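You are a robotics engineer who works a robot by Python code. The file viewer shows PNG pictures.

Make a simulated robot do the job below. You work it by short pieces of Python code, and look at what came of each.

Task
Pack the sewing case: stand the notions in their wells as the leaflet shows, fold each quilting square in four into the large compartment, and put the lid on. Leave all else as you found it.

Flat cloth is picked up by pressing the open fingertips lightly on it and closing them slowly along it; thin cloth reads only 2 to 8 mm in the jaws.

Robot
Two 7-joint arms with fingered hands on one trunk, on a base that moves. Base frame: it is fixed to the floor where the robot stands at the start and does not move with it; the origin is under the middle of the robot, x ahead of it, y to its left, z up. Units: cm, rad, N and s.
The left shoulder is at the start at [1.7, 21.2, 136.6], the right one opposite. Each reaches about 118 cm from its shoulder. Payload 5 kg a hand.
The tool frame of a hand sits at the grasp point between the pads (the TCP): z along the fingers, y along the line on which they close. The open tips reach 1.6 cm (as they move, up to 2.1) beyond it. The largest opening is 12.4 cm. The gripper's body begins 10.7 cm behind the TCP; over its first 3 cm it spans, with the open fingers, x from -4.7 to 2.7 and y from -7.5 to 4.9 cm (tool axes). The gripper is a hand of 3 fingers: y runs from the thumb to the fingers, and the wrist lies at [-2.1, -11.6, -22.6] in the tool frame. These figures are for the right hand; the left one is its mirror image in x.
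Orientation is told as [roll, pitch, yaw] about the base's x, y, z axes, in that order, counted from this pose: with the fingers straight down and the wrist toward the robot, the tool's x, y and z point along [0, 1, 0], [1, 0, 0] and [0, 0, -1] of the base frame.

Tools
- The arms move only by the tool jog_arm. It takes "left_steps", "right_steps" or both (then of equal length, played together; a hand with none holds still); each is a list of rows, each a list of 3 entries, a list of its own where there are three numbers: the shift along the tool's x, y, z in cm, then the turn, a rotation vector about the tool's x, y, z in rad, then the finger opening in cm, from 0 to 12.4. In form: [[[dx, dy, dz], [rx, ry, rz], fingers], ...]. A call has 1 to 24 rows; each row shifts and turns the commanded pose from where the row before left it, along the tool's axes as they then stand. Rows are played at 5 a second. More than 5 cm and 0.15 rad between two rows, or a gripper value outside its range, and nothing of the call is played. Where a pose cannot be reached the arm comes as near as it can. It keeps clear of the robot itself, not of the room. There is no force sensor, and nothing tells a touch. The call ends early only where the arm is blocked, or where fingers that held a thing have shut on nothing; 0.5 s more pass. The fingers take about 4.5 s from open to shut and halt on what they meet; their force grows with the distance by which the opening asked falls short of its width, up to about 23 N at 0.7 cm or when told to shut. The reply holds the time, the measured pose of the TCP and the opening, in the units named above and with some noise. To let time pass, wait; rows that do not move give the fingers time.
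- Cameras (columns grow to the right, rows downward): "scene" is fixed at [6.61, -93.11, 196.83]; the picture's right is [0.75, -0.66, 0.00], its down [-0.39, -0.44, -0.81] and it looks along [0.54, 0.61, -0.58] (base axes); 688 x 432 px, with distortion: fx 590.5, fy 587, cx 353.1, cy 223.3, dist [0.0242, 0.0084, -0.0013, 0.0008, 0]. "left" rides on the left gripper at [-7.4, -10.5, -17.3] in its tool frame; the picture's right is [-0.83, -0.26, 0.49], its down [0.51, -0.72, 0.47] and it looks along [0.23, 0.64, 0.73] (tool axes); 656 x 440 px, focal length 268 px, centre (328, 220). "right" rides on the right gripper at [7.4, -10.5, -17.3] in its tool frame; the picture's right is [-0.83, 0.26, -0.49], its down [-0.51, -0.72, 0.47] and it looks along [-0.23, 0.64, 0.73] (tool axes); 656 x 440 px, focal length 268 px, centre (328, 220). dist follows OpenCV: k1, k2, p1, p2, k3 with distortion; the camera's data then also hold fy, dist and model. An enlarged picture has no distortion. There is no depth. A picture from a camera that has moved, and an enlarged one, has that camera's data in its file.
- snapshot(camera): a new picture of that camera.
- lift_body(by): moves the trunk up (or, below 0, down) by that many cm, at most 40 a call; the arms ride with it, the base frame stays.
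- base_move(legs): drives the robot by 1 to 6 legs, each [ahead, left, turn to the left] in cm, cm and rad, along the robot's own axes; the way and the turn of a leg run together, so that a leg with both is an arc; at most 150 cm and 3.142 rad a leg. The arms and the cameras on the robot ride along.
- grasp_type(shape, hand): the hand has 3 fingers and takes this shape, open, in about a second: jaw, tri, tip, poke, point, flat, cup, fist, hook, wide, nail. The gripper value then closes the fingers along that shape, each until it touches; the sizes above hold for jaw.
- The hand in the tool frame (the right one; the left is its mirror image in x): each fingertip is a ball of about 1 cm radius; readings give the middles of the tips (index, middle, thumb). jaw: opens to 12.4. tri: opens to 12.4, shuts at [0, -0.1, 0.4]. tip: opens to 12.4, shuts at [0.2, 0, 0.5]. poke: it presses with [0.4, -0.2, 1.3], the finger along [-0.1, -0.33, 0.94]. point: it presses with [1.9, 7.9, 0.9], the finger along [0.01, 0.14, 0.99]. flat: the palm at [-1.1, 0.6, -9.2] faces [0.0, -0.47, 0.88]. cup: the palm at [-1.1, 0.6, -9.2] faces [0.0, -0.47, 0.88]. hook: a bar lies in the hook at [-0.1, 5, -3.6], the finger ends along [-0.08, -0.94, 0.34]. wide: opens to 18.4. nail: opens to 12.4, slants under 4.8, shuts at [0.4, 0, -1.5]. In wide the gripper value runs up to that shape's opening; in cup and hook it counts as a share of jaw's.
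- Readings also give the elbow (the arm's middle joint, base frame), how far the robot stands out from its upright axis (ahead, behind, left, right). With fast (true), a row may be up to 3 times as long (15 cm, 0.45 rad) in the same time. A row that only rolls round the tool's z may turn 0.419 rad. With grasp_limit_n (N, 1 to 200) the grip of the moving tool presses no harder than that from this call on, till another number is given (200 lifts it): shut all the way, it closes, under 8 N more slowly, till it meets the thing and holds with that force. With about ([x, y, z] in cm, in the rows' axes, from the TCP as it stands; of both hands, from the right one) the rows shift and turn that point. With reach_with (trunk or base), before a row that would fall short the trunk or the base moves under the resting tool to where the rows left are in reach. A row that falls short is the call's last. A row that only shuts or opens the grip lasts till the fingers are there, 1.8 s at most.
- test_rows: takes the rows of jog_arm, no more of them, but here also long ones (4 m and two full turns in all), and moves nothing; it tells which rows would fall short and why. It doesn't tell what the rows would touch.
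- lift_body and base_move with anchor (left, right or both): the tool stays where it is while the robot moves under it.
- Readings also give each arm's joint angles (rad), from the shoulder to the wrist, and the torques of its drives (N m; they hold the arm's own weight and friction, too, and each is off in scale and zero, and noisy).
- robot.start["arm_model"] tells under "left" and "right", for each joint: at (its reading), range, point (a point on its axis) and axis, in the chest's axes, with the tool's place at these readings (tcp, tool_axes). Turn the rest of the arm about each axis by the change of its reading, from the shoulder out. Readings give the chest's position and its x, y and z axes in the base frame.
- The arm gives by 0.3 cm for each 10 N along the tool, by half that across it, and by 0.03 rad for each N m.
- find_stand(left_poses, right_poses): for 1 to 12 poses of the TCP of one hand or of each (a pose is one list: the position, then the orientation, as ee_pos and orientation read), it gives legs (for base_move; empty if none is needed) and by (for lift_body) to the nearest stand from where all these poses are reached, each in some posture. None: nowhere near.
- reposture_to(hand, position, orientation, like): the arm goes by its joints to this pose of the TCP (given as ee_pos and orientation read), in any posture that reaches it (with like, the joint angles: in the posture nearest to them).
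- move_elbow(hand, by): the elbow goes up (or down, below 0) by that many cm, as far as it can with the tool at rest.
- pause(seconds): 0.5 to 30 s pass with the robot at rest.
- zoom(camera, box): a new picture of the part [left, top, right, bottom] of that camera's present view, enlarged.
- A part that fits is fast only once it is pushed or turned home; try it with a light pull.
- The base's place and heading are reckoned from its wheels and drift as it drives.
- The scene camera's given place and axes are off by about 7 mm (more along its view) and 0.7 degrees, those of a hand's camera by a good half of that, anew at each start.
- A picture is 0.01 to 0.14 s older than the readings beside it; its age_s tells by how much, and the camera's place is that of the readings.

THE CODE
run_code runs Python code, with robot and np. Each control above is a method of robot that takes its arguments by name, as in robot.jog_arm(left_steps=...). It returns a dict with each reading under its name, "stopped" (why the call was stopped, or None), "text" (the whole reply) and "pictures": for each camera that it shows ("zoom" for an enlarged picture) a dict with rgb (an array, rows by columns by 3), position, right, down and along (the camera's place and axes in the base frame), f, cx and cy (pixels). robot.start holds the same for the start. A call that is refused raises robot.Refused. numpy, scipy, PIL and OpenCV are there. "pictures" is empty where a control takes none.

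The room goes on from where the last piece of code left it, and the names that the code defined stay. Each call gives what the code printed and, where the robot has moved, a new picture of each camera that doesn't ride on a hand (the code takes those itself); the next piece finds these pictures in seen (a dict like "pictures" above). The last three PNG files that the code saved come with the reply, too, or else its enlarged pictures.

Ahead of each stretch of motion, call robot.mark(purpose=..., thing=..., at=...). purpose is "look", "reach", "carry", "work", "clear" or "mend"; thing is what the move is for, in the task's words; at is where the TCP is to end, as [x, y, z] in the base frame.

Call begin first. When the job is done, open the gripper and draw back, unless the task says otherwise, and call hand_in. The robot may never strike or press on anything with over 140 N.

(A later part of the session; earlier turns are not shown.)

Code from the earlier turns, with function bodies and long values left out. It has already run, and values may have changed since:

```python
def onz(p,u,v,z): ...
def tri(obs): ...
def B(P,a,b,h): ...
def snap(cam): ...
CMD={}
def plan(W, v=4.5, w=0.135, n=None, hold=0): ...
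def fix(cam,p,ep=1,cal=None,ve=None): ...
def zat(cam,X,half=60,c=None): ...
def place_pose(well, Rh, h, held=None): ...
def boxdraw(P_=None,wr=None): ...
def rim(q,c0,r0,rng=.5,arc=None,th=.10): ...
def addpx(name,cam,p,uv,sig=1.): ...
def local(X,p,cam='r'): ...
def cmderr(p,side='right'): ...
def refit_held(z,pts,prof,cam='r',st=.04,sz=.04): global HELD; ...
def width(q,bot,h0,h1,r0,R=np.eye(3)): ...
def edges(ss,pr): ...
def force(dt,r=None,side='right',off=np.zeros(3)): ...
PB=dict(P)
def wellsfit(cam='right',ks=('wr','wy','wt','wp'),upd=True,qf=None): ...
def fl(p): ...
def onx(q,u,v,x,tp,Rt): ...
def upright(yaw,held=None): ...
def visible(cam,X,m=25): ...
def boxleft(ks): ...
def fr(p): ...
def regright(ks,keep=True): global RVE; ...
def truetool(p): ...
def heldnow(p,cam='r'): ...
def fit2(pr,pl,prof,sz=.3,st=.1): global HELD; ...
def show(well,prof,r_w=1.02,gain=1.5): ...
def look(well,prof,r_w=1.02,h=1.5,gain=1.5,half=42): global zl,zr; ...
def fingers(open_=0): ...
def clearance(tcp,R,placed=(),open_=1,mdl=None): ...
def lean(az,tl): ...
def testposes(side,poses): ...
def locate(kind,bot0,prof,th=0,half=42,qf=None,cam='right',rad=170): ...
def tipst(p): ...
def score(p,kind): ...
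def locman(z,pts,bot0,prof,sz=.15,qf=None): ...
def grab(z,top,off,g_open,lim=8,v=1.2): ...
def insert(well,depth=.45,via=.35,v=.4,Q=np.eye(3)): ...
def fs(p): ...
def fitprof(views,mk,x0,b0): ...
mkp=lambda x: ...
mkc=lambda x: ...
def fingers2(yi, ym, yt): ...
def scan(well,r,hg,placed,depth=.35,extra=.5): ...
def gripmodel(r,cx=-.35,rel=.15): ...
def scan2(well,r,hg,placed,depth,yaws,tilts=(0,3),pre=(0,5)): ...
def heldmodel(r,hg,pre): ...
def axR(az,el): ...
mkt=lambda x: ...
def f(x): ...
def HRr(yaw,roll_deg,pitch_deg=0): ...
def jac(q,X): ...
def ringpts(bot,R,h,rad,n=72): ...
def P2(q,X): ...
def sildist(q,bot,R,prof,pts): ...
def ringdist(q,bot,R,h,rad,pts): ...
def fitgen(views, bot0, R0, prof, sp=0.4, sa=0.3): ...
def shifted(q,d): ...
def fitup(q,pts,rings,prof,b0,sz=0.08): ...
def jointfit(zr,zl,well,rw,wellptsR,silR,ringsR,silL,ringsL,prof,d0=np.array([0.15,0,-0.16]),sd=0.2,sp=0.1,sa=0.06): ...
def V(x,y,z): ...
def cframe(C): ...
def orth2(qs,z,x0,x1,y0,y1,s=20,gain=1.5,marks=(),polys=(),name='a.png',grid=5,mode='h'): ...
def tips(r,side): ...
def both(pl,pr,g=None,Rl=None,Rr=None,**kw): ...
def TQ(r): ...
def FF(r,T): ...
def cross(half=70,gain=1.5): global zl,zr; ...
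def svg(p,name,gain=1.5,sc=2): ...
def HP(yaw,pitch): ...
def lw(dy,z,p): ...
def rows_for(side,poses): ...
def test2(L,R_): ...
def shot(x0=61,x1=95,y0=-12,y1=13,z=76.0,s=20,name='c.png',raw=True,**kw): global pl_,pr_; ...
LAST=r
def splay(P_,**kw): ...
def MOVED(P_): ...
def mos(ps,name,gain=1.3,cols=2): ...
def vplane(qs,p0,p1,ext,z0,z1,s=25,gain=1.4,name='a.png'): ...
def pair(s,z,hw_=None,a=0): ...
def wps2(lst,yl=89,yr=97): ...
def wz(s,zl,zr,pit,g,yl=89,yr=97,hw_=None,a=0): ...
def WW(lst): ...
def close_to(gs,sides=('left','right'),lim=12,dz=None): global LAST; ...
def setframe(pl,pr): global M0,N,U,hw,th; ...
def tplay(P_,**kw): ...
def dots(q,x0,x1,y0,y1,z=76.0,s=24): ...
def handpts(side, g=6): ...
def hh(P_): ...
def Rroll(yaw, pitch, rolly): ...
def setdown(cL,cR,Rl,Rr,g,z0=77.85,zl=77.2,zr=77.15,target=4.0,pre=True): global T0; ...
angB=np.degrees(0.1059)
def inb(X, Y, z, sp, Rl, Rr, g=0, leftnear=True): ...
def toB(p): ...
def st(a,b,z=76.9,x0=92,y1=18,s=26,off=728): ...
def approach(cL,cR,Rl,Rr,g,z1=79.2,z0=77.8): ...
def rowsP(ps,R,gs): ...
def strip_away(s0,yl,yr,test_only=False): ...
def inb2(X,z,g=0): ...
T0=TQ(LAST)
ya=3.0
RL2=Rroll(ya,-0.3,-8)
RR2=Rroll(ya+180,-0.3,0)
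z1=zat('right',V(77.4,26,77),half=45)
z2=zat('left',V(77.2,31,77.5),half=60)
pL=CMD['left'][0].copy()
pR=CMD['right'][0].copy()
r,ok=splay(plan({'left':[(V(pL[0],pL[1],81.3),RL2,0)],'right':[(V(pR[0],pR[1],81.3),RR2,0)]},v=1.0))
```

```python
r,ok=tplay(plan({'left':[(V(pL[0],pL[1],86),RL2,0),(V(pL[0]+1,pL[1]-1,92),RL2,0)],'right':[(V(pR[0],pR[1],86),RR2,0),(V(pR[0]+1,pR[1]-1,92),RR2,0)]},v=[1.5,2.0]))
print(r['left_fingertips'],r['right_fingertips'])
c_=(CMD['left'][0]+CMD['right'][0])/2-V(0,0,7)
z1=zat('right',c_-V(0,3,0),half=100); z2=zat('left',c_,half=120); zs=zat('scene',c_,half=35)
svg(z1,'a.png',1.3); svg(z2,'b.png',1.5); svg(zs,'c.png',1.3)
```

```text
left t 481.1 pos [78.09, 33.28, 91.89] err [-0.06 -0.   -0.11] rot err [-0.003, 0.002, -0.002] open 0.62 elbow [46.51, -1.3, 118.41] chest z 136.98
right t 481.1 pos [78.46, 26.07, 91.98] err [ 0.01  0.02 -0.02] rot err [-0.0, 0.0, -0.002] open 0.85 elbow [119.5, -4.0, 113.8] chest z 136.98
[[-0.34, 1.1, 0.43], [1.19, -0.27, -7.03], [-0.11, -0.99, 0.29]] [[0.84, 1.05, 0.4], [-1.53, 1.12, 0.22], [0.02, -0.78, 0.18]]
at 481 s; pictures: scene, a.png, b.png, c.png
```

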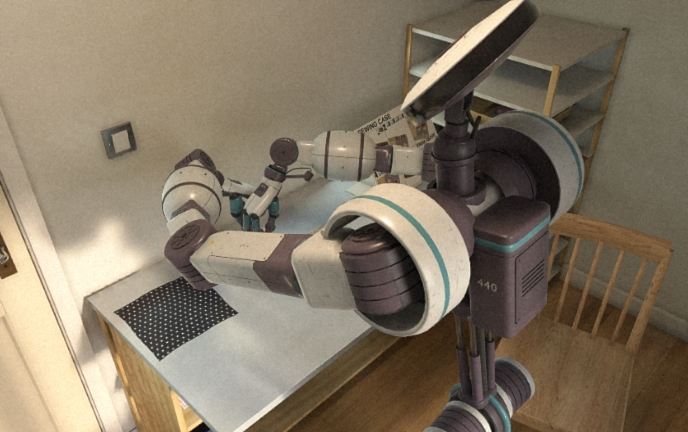

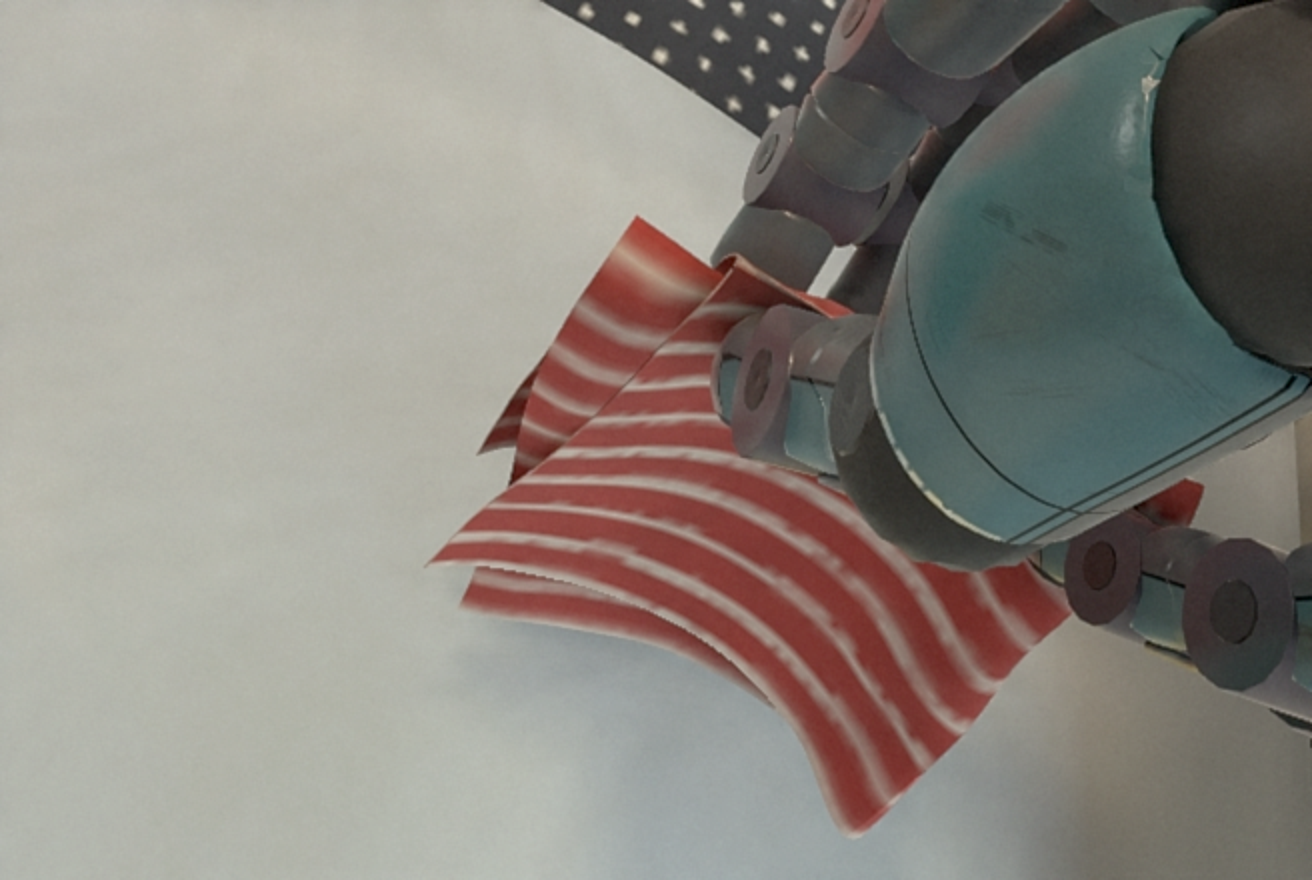

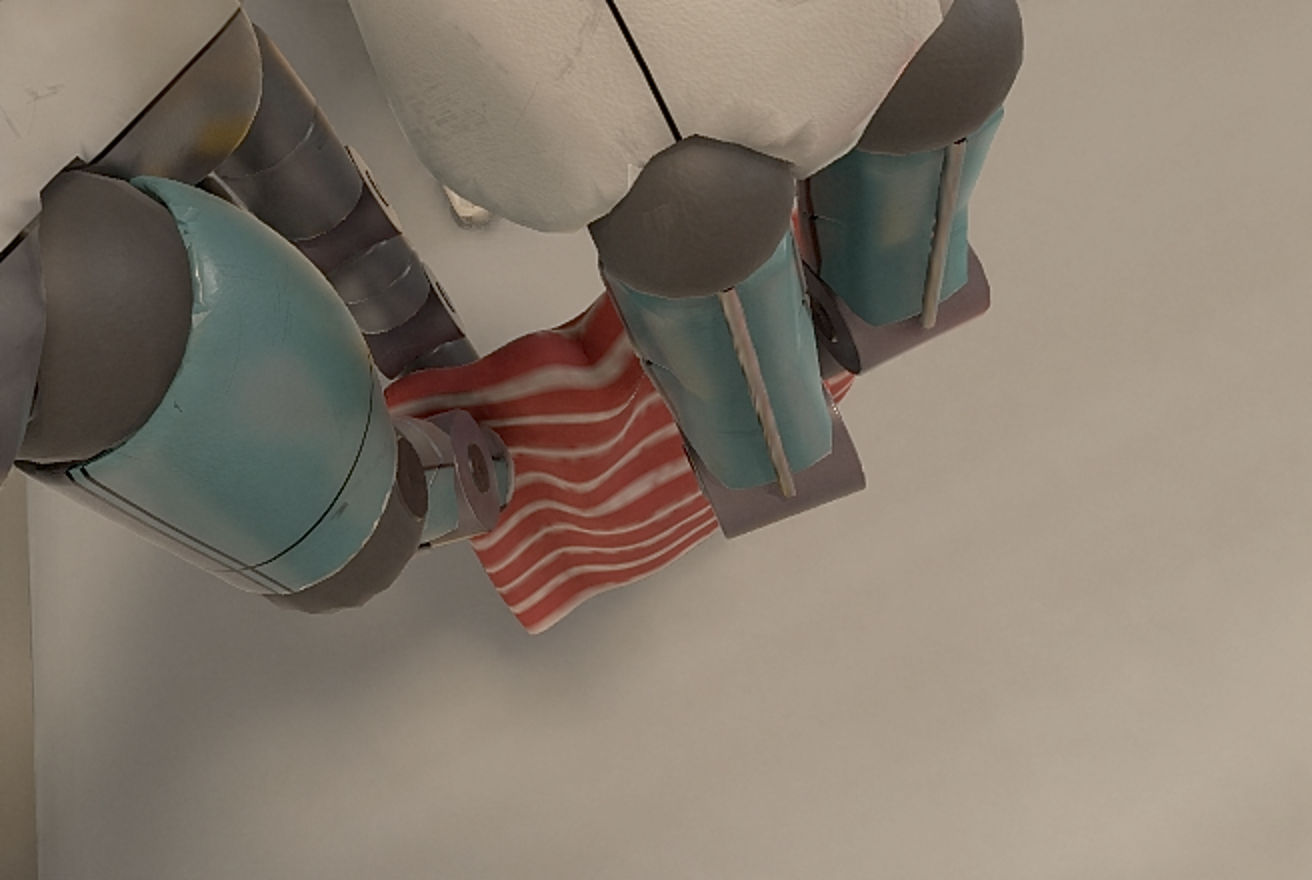

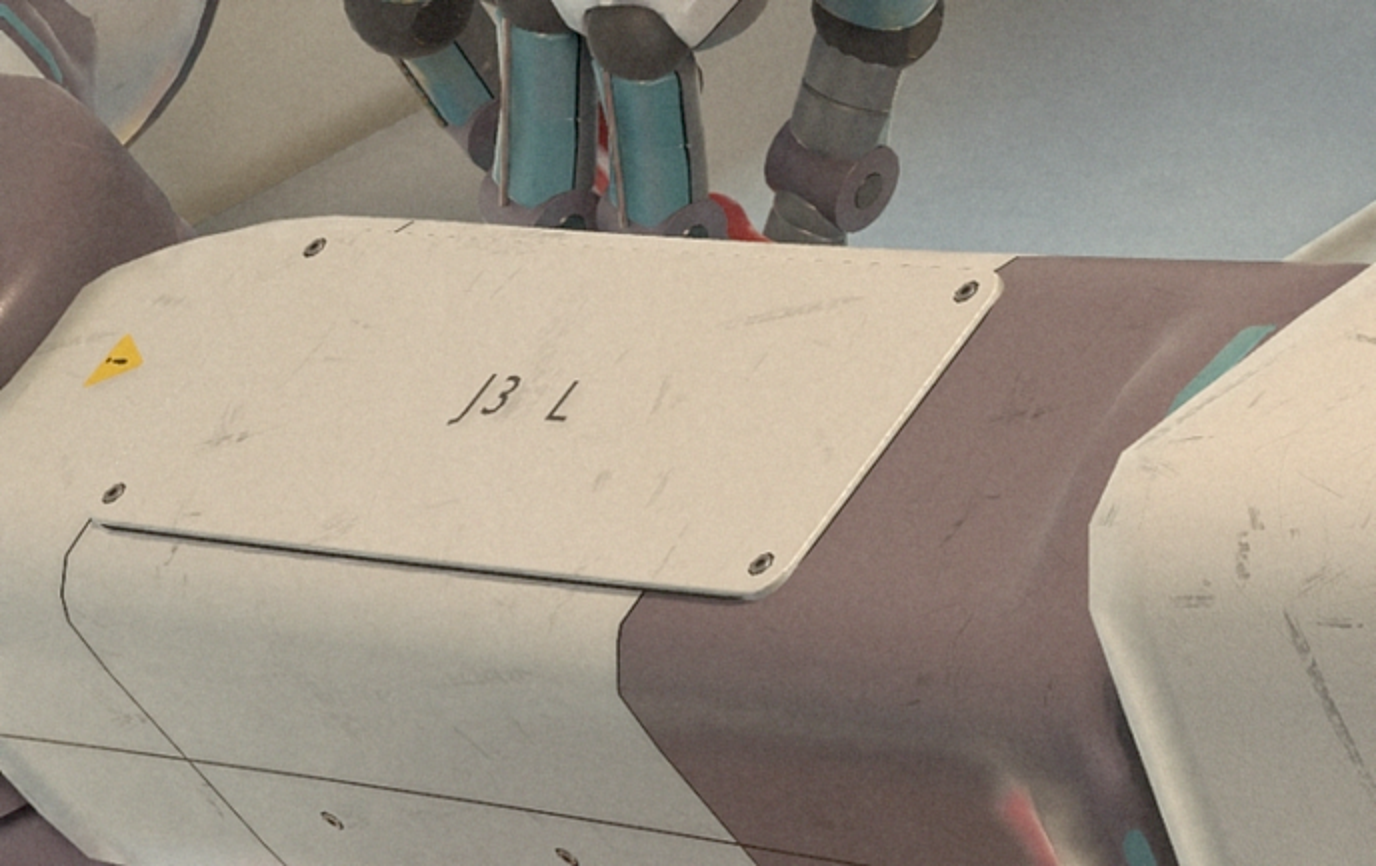

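```python
d_=CMD['left'][0]-CMD['right'][0]; sp=float(np.linalg.norm(d_[:2])); a_=np.degrees(np.arctan2(d_[1],d_[0])); print(sp,a_,angB)
ya2=ya+(90+angB-a_)
RL3=Rroll(ya2,-0.3,-8); RR3=Rroll(ya2+180,-0.3,0)
E=inb(6.0,6.9,96.3,sp,RL3,RR3,0,leftnear=False)
M_=((CMD['left'][0]*0.6+E[0][0]*0.4)*V(1,1,0)+V(0,0,96.5),Rroll((ya+ya2)/2,-0.3,-8),0),((CMD['right'][0]*0.6+E[1][0]*0.4)*V(1,1,0)+V(0,0,96.5),Rroll((ya+ya2)/2+180,-0.3,0),0)
robot.mark(purpose='carry',thing='red quilting square',at=[round(float(x),1) for x in inb(13,6.9,81.2,sp,RL3,RR3,0,False)[1][0]])
P_=plan(WW([M_,E]),v=[3.0,2.6]); print(len(P_['left'][0]),hh(P_))
r,ok=tplay(P_)
pr_=snap('right'); pl_=snap('left'); svg(pr_,'a.png'); svg(pl_,'b.png')
zs=zat('scene',np.array(B(PB,8,10,8)),half=45); svg(zs,'c.png',1.3)
```

```text
7.236700905450326 92.38273352895197 6.067623050435418
14 [1.5, 1.5, 1.5, 1.5, 1.5, 1.5, 1.5, 1.5, 1.5, 1.5, 1.5, 1.5, 1.5, 1.5]
left t 484.6 pos [101.18, 7.93, 96.27] err [-0.01 -0.   -0.03] rot err [0.001, 0.004, -0.006] open 0.6 elbow [47.5, -2.59, 115.2] chest z 137.0
right t 484.6 pos [101.95, 0.69, 96.28] err [-0.   -0.05 -0.02] rot err [-0.002, 0.001, -0.003] open 0.85 elbow [143.72, -27.0, 126.5] chest z 137.0
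at 486 s; pictures: scene, a.png, b.png, c.png
```

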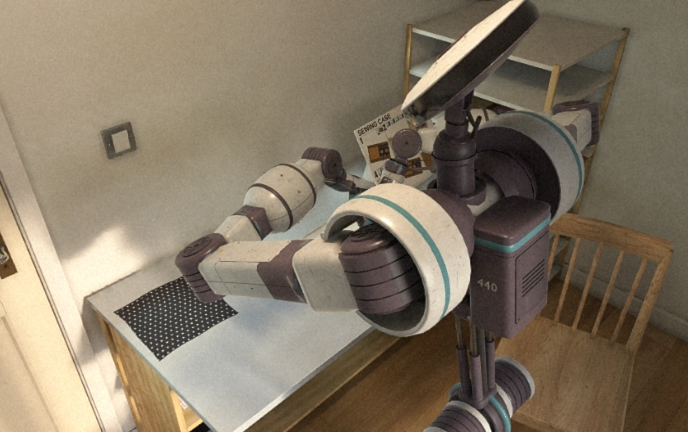

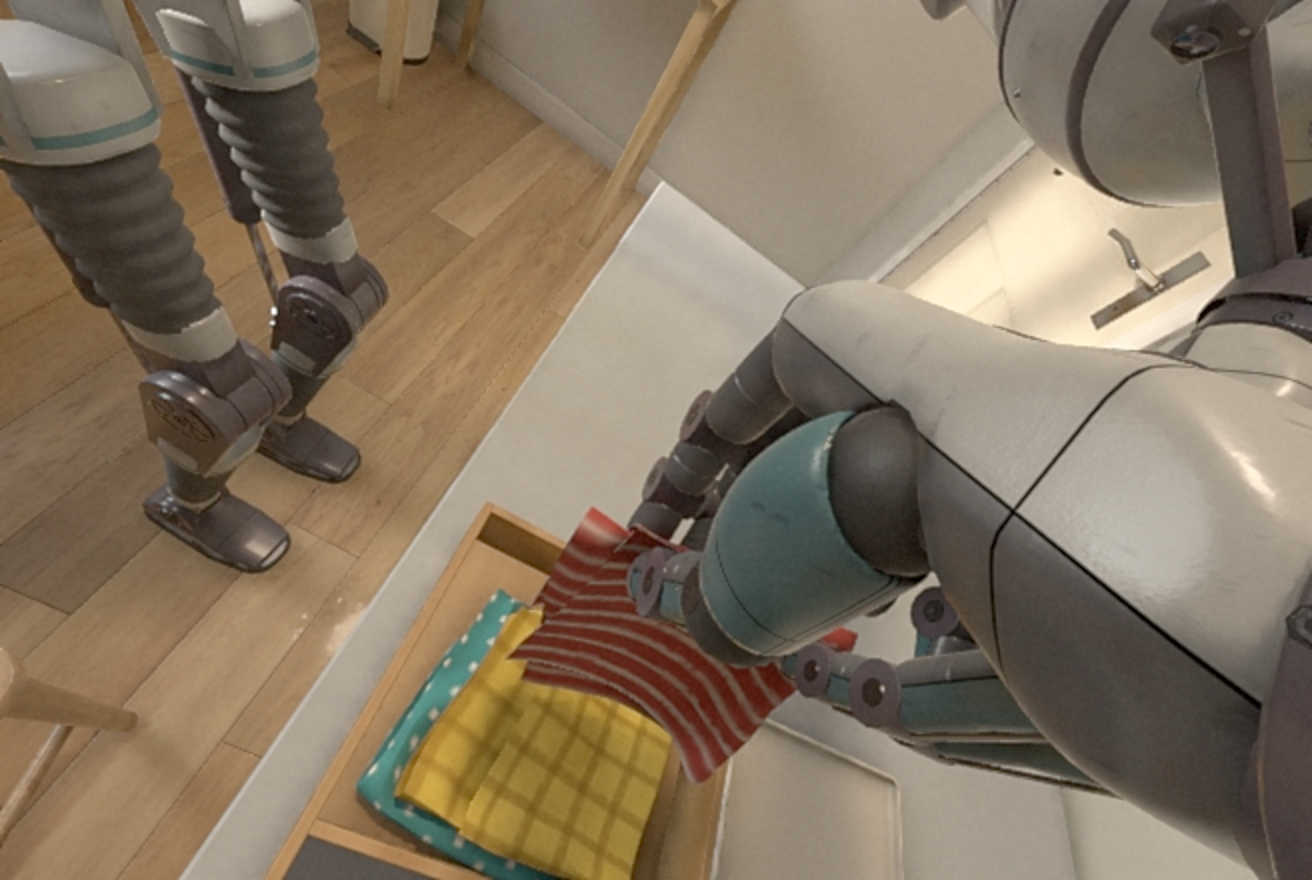

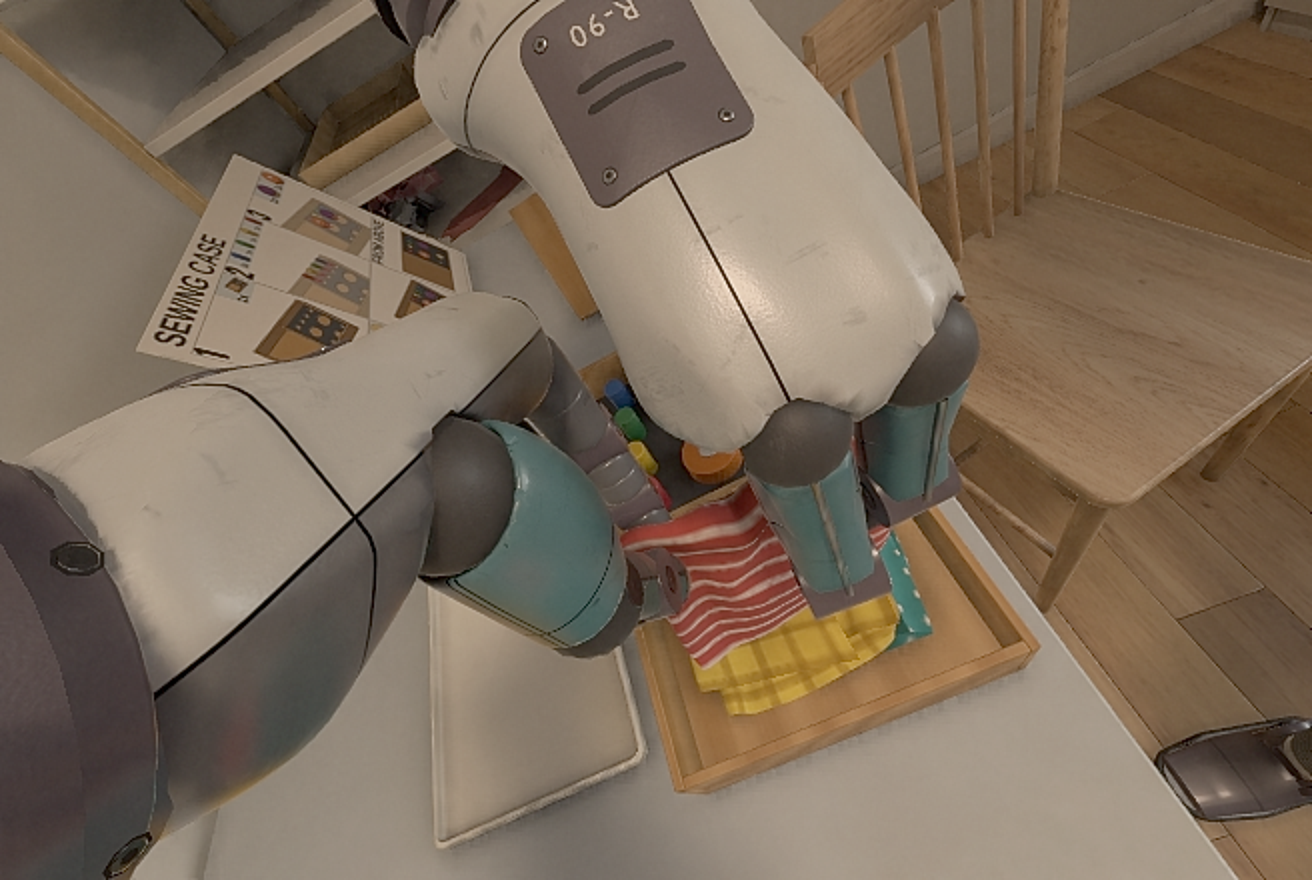

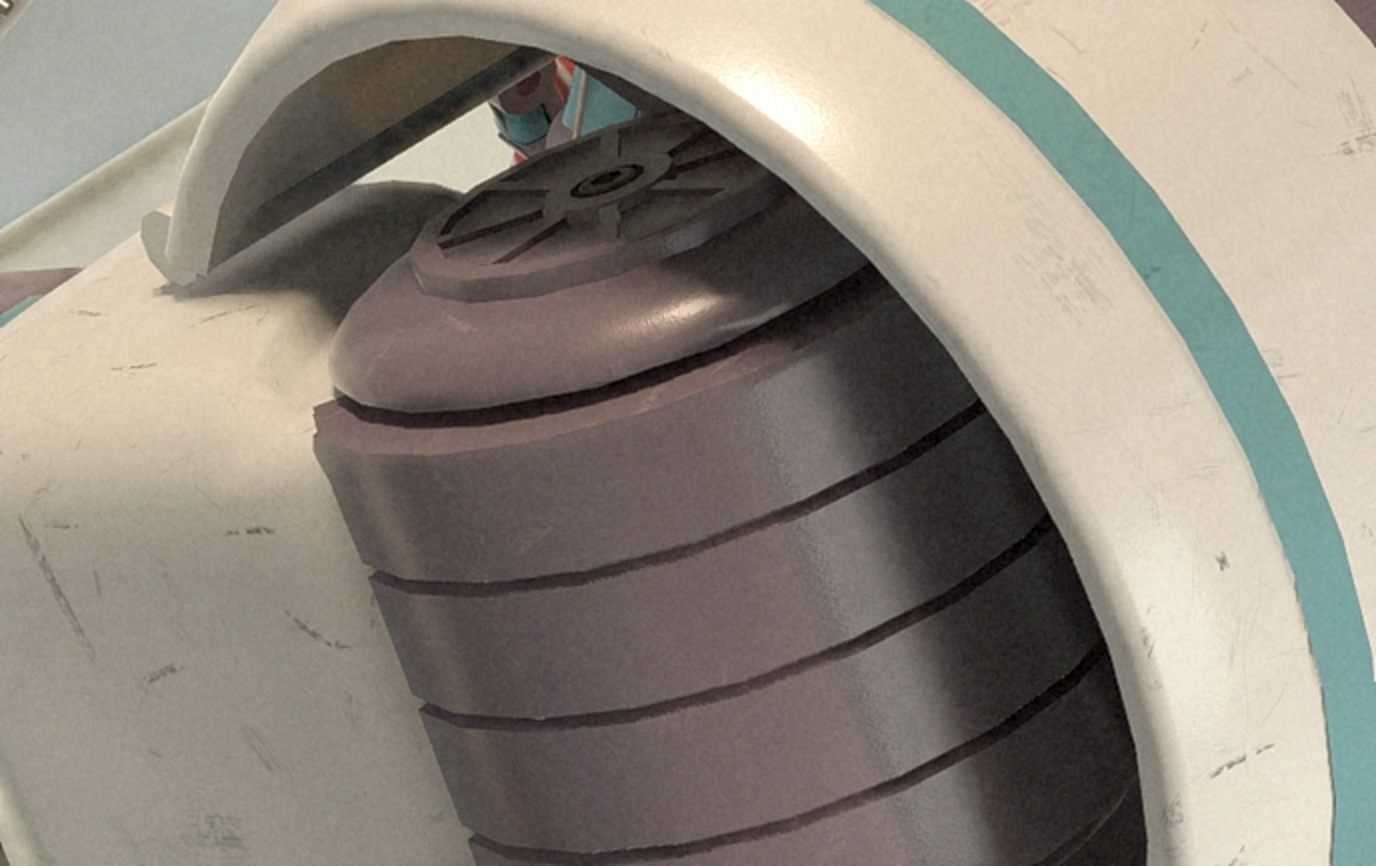

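```python
ql,qr=fix('l',pl_),fix('r',pr_)
for nm,q,uv,zz in [('+X outer near',qr,(508,658),(84,85,86)),('+X outer far',qr,(697,783),(84,85,86)),('+X inner near',qr,(522,678),(82,83,84)),('-X inner near',qr,(533,605),(84.5,85.5)),('-X outer far',ql,(705,668),(84,85)),('crest inner',qr,(592,508),(95,96))]:
    print(nm,[np.round(toB(onz(q,uv[0]/2,uv[1]/2,z_)),1).tolist() for z_ in zz])
z1=zat('right',np.array(B(PB,12,10,2.5)),half=85); z2=zat('left',np.array(B(PB,4,11,2)),half=70)
svg(z1,'a.png',1.3); svg(z2,'b.png',1.4)
print('teal corner',tri([(qr,500/2,590/2),(ql,932/2,633/2)]))
```

```text
+X outer near [[8.2, 5.3, 84.0], [8.5, 5.1, 85.0], [8.8, 4.9, 86.0]]
+X outer far [[10.0, 17.8, 84.0], [10.2, 17.2, 85.0], [10.4, 16.6, 86.0]]
+X inner near [[8.3, 6.8, 82.0], [8.6, 6.6, 83.0], [8.8, 6.4, 84.0]]
-X inner near [[5.4, 5.3, 84.5], [5.7, 5.1, 85.5]]
-X outer far [[4.2, 16.5, 84.0], [3.9, 16.3, 85.0]]
crest inner [[4.6, 3.8, 95.0], [5.3, 3.6, 96.0]]
teal corner (array([99.19, -2.47, 77.82]), [0.17, 0.17])
at 487 s; pictures: a.png, b.png
```

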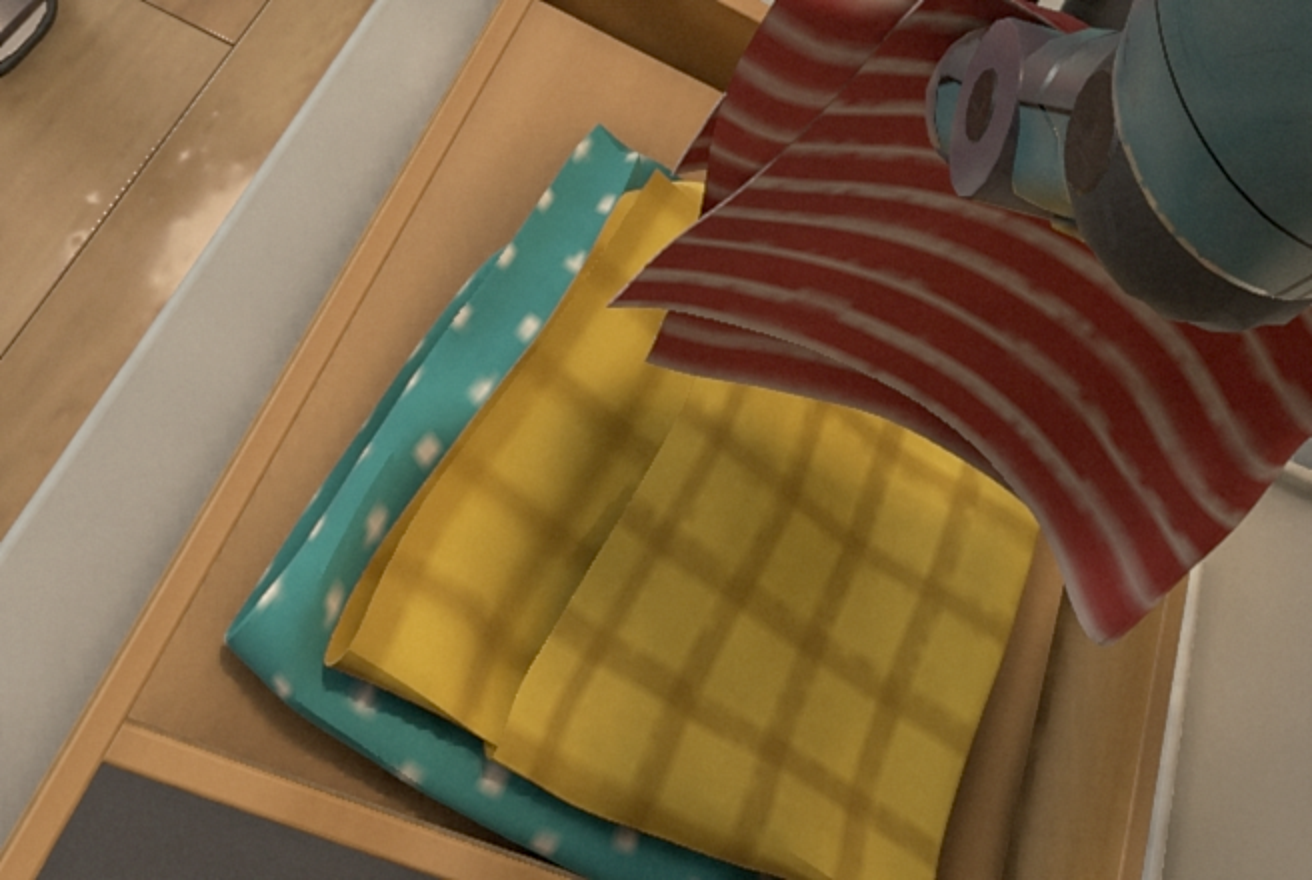

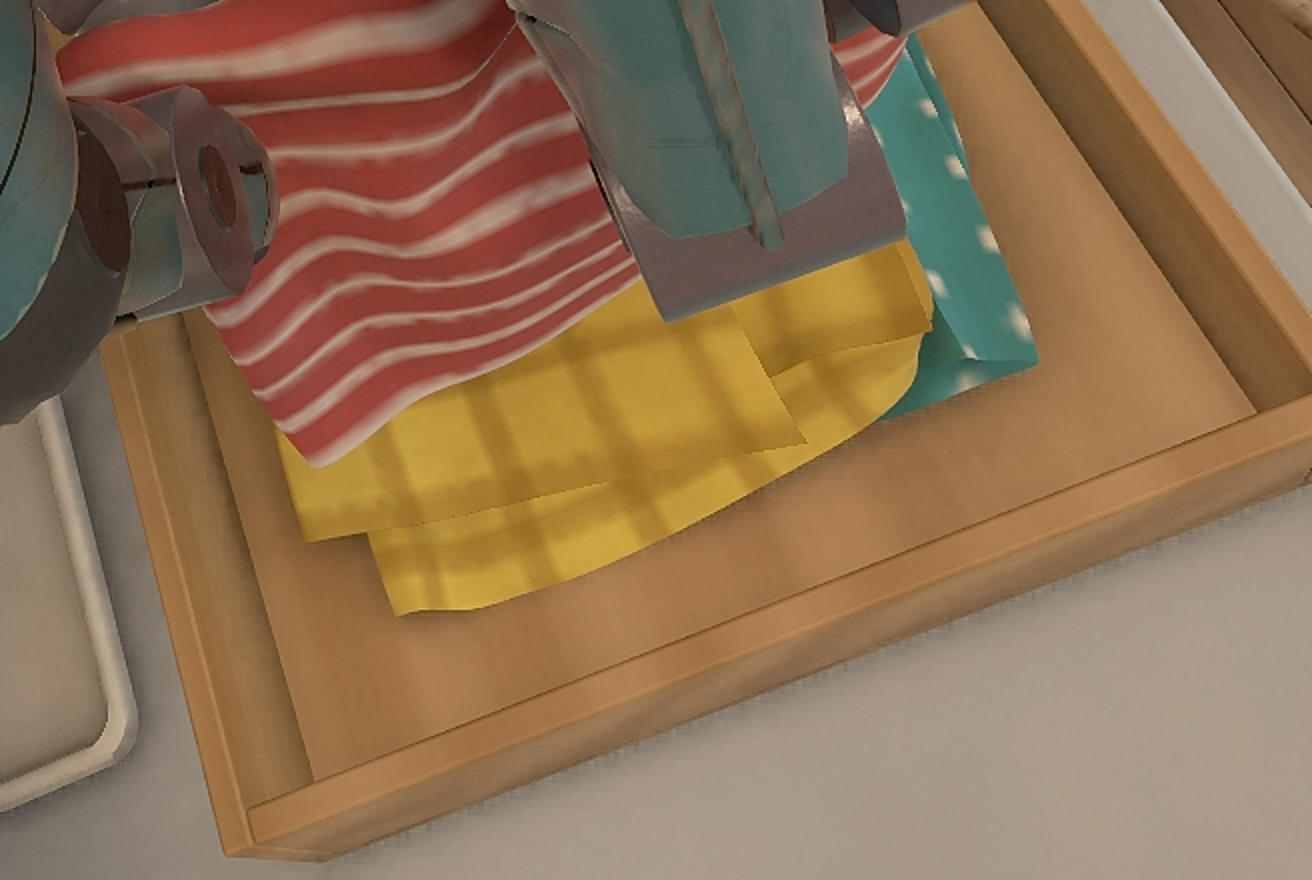

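```python
q1,q2=fix('r',z1),fix('l',z2)
for nm,a,b in [('teal corner',(600,125),(1038,365)),('yellow hem corner',(660,172),(931,327)),('teal dot',(582,150),(1020,325)),('teal dot2',(545,198),(987,238)),('teal dot3',(606,203),(955,335))]:
    X,e=tri([(q1,a[0]/2,a[1]/2),(q2,b[0]/2,b[1]/2)]); print(nm,np.round(toB(X),2),e)
# floor check: inner floor corner / rim corner
print('rim FL',toB(tri([(qr,489/2,503/2),(ql,1040/2,648/2)])[0]))
for nm,q,uv in [('y fold near',q1,(328,665)),('y top fold near',q1,(500,755)),('y top far',q1,(1035,520)),('y top hem far',q2,(308,542)),('y top hem near',q2,(806,443)),('y bottom hem far',q2,(398,616))]:
    print(nm,[np.round(toB(onz(q,uv[0]/2,uv[1]/2,z_)),1).tolist() for z_ in (77.5,78.5,79.5)])
```

```text
teal corner [ 2.8  4.  77.9] [0.17, 0.17]
yellow hem corner [ 3.8  5.6 79.5] [0.2, 0.2]
teal dot [ 3.6  3.9 77.9] [0.15, 0.15]
teal dot2 [ 5.2  3.6 78.3] [0.11, 0.11]
teal dot3 [ 4.1  5.  76.9] [0.28, 0.28]
rim FL [-0.3  0.4 81.7]
y fold near [[14.9, 4.1, 77.5], [15.0, 4.0, 78.5], [15.0, 3.8, 79.5]]
y top fold near [[15.3, 8.1, 77.5], [15.4, 7.9, 78.5], [15.4, 7.6, 79.5]]
y top far [[7.1, 19.1, 77.5], [7.3, 18.5, 78.5], [7.6, 18.0, 79.5]]
y top hem far [[4.7, 18.7, 77.5], [4.5, 18.5, 78.5], [4.2, 18.2, 79.5]]
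y top hem near [[3.0, 8.4, 77.5], [2.8, 8.4, 78.5], [2.6, 8.5, 79.5]]
y bottom hem far [[2.8, 17.4, 77.5], [2.6, 17.1, 78.5], [2.4, 16.9, 79.5]]
at 487 s; pictures: none, as the robot has not moved
```

```python
Yn=6.9
IB=lambda X,z,g=0,Y=None: inb(X,Yn if Y is None else Y,z,sp,RL3,RR3,g,leftnear=False)
P_=plan(WW([IB(3.8,94.0),IB(3.0,92.5),IB(0.9,91.7)]),v=[1.3,0.9,0.9])
r,ok=tplay(P_)
z1=zat('right',np.array(B(PB,6,10,5)),half=85); z2=zat('left',np.array(B(PB,3,11,5)),half=85)
svg(z1,'a.png',1.3); svg(z2,'b.png',1.4)
```

```text
left t 488.7 pos [96.13, 7.38, 91.64] err [ 0.01 -0.01 -0.06] rot err [-0.001, 0.002, 0.004] open 0.6 elbow [42.91, -5.0, 113.21] chest z 137.0
right t 488.7 pos [96.84, 0.19, 91.73] err [-0.04 -0.01  0.03] rot err [-0.005, -0.0, -0.003] open 0.85 elbow [141.41, -24.5, 121.7] chest z 137.0
at 489 s; pictures: scene, a.png, b.png
```

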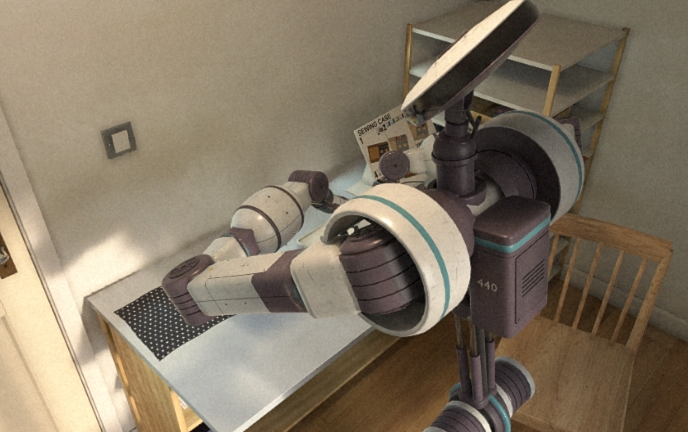

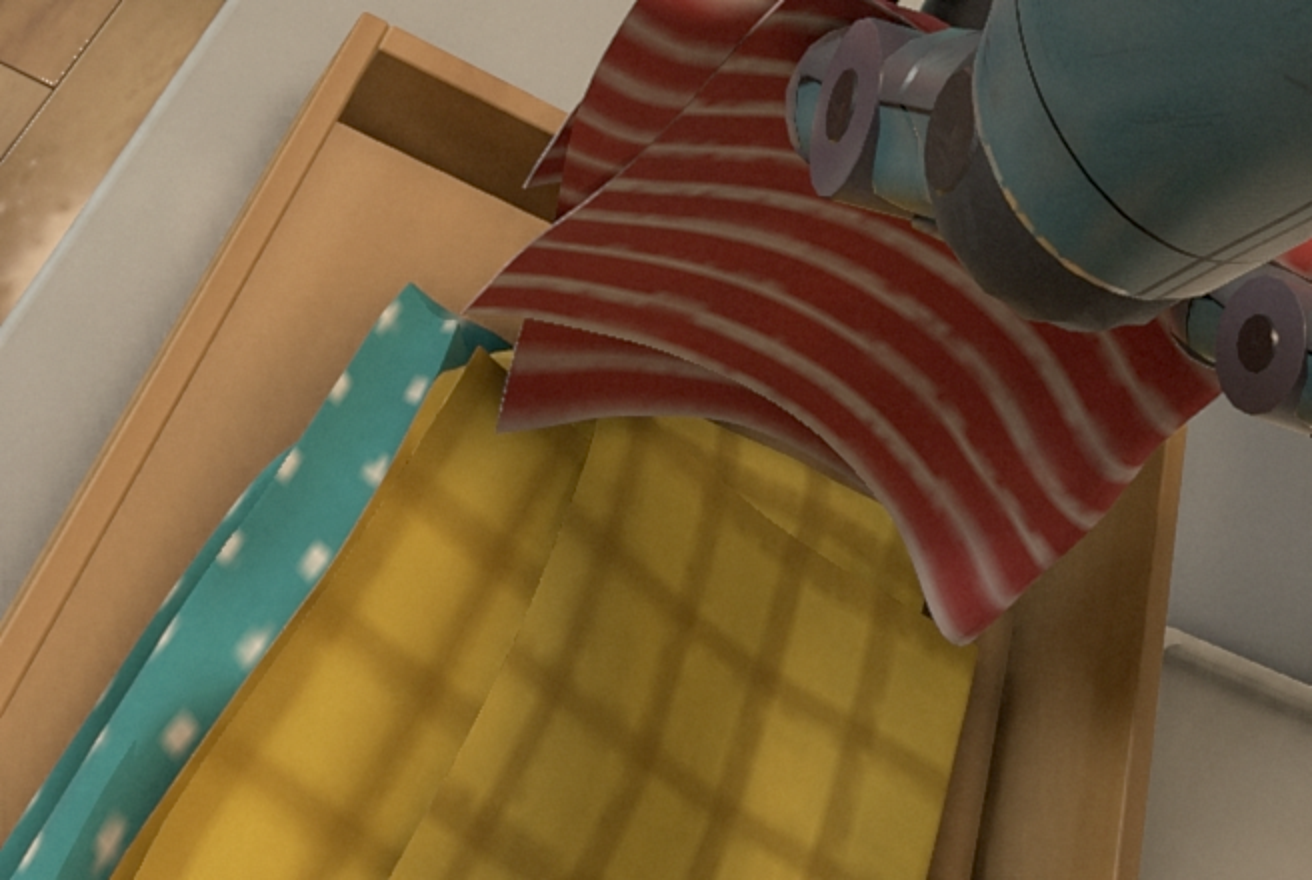

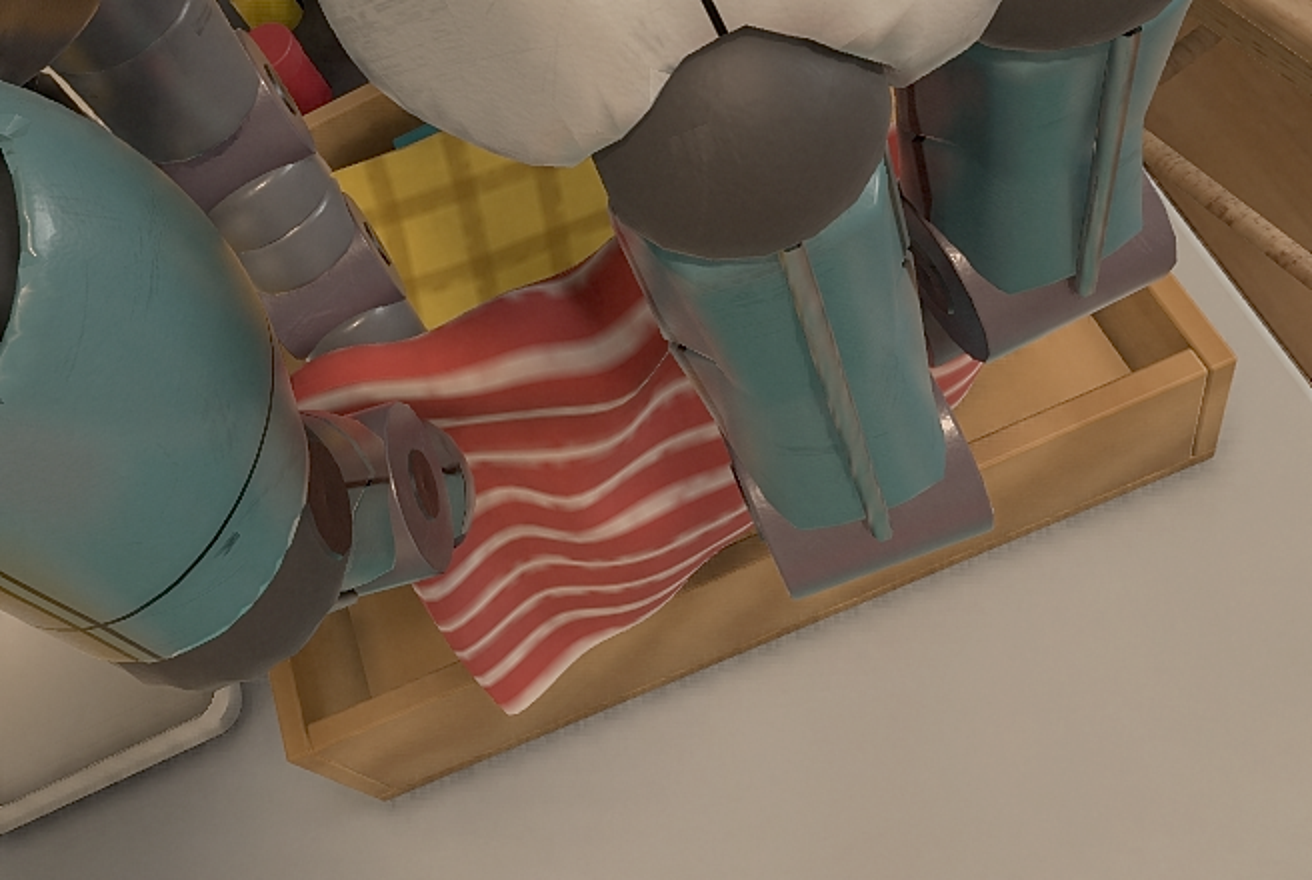

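```python
P_=plan(WW([IB(0.9,90.3),IB(4.2,87.8),IB(10.7,82.9),IB(13.2,81.7)]),v=[0.9,1.5,1.9,1.1])
print(len(P_['left'][0]))
r,ok=tplay(P_)
z1=zat('right',np.array(B(PB,8,10,4)),half=130); z2=zat('left',np.array(B(PB,6,11,4)),half=150)
svg(z1,'a.png',1.3); svg(z2,'b.png',1.4)
```

```text
13
left t 492.1 pos [108.31, 8.68, 81.62] err [-0.04 -0.01 -0.08] rot err [0.001, 0.004, 0.004] open 0.6 elbow [56.11, -5.29, 109.0] chest z 136.97
right t 492.1 pos [109.09, 1.53, 81.7] err [-0.02  0.03  0.  ] rot err [-0.001, 0.002, 0.004] open 0.85 elbow [143.1, -28.01, 122.99] chest z 136.97
at 492 s; pictures: scene, a.png, b.png
```

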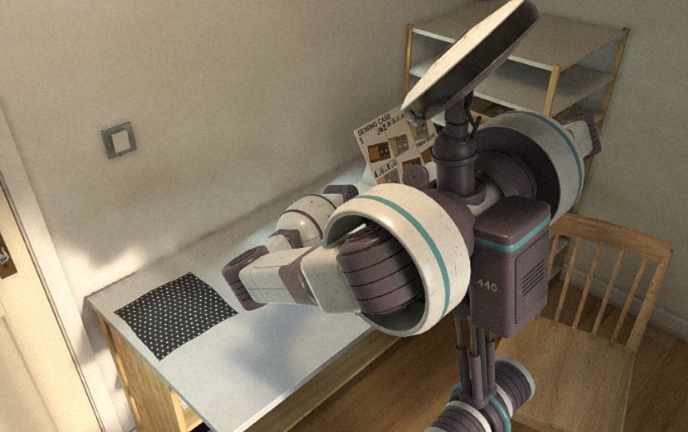

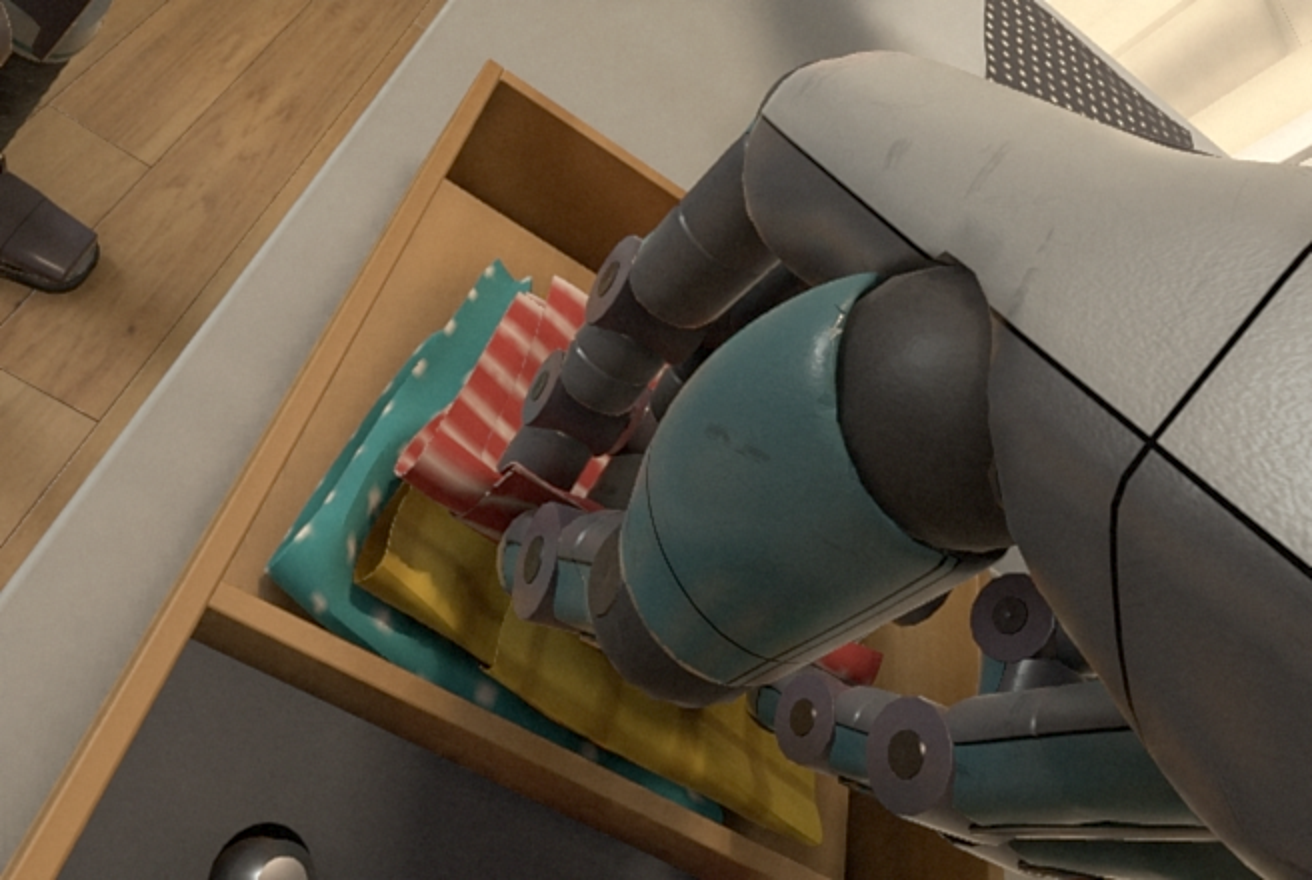

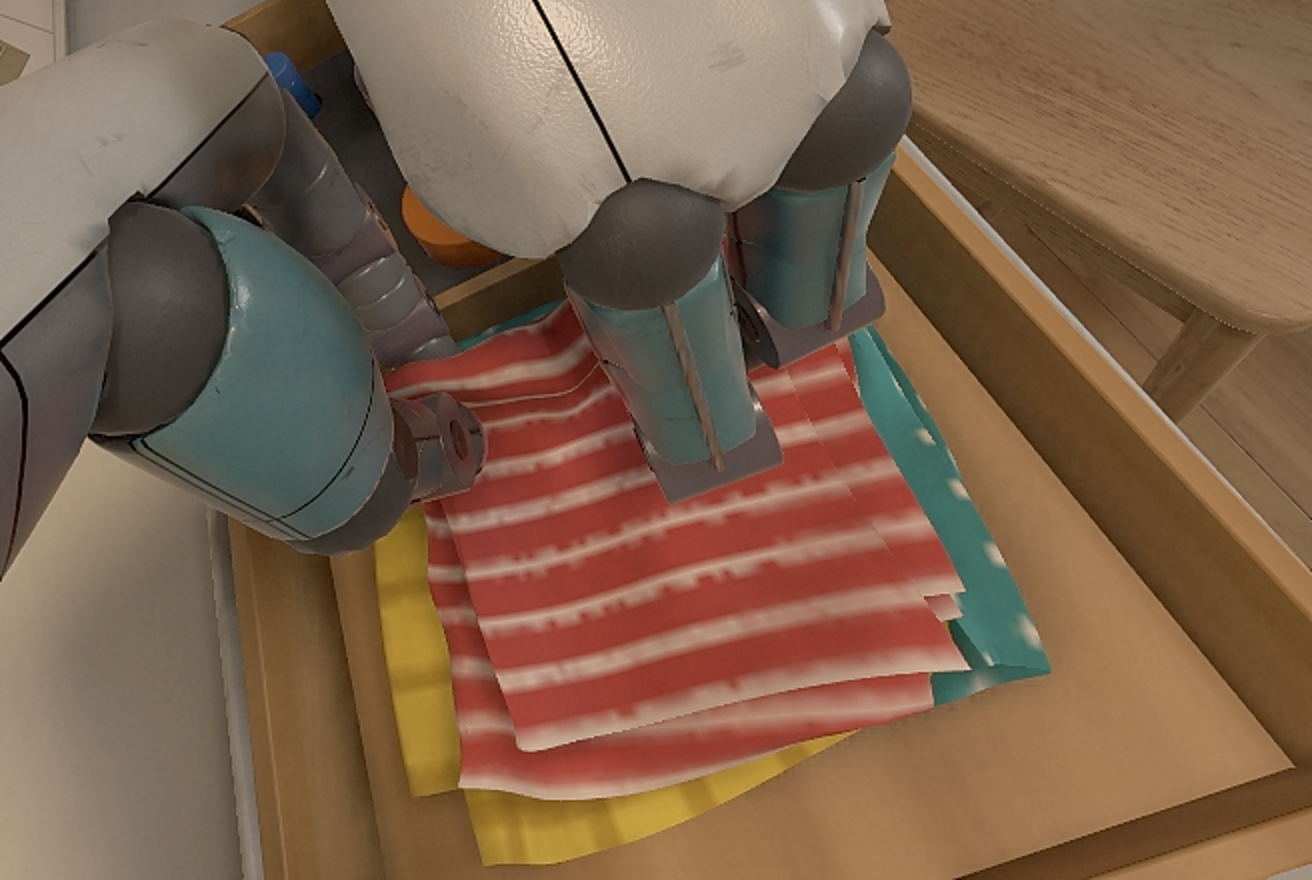

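```python
print(LAST['t'],LAST['left_ee_pos'],LAST['right_ee_pos'],CMD['left'][0],CMD['right'][0])
assert abs(LAST['t']-492.1)<0.2
robot.mark(purpose='clear',thing='red quilting square',at=[round(float(x),1) for x in IB(14,86)[1][0]])
P_=plan(WW([IB(13.5,81.4,1.3),IB(14.1,81.2,2.4),IB(15.2,81.4,2.4),IB(14.6,86,3.0)]),v=[0.4,0.4,0.7,1.7])
print(len(P_['left'][0]),hh(P_))
r,ok=tplay(P_)
z1=zat('right',np.array(B(PB,8,10,4)),half=130); z2=zat('left',np.array(B(PB,8,11,4)),half=130)
svg(z1,'a.png',1.3); svg(z2,'b.png',1.4)
```

```text
492.1 [108.31, 8.68, 81.62] [109.09, 1.53, 81.7] [108.35   8.69  81.7 ] [109.11   1.5   81.7 ]
8 [1.5, 1.5, 1.5, 1.5, 1.5, 1.5, 1.5, 1.5]
left t 494.1 pos [109.68, 8.94, 85.93] err [-0.06  0.1  -0.07] rot err [0.003, 0.002, 0.004] open 3.05 elbow [56.8, -4.0, 111.0] chest z 136.97
right t 494.1 pos [110.46, 1.62, 85.94] err [-0.04 -0.03 -0.06] rot err [-0.001, 0.0, 0.004] open 2.98 elbow [144.11, -28.89, 125.71] chest z 136.97
at 494 s; pictures: scene, a.png, b.png
```

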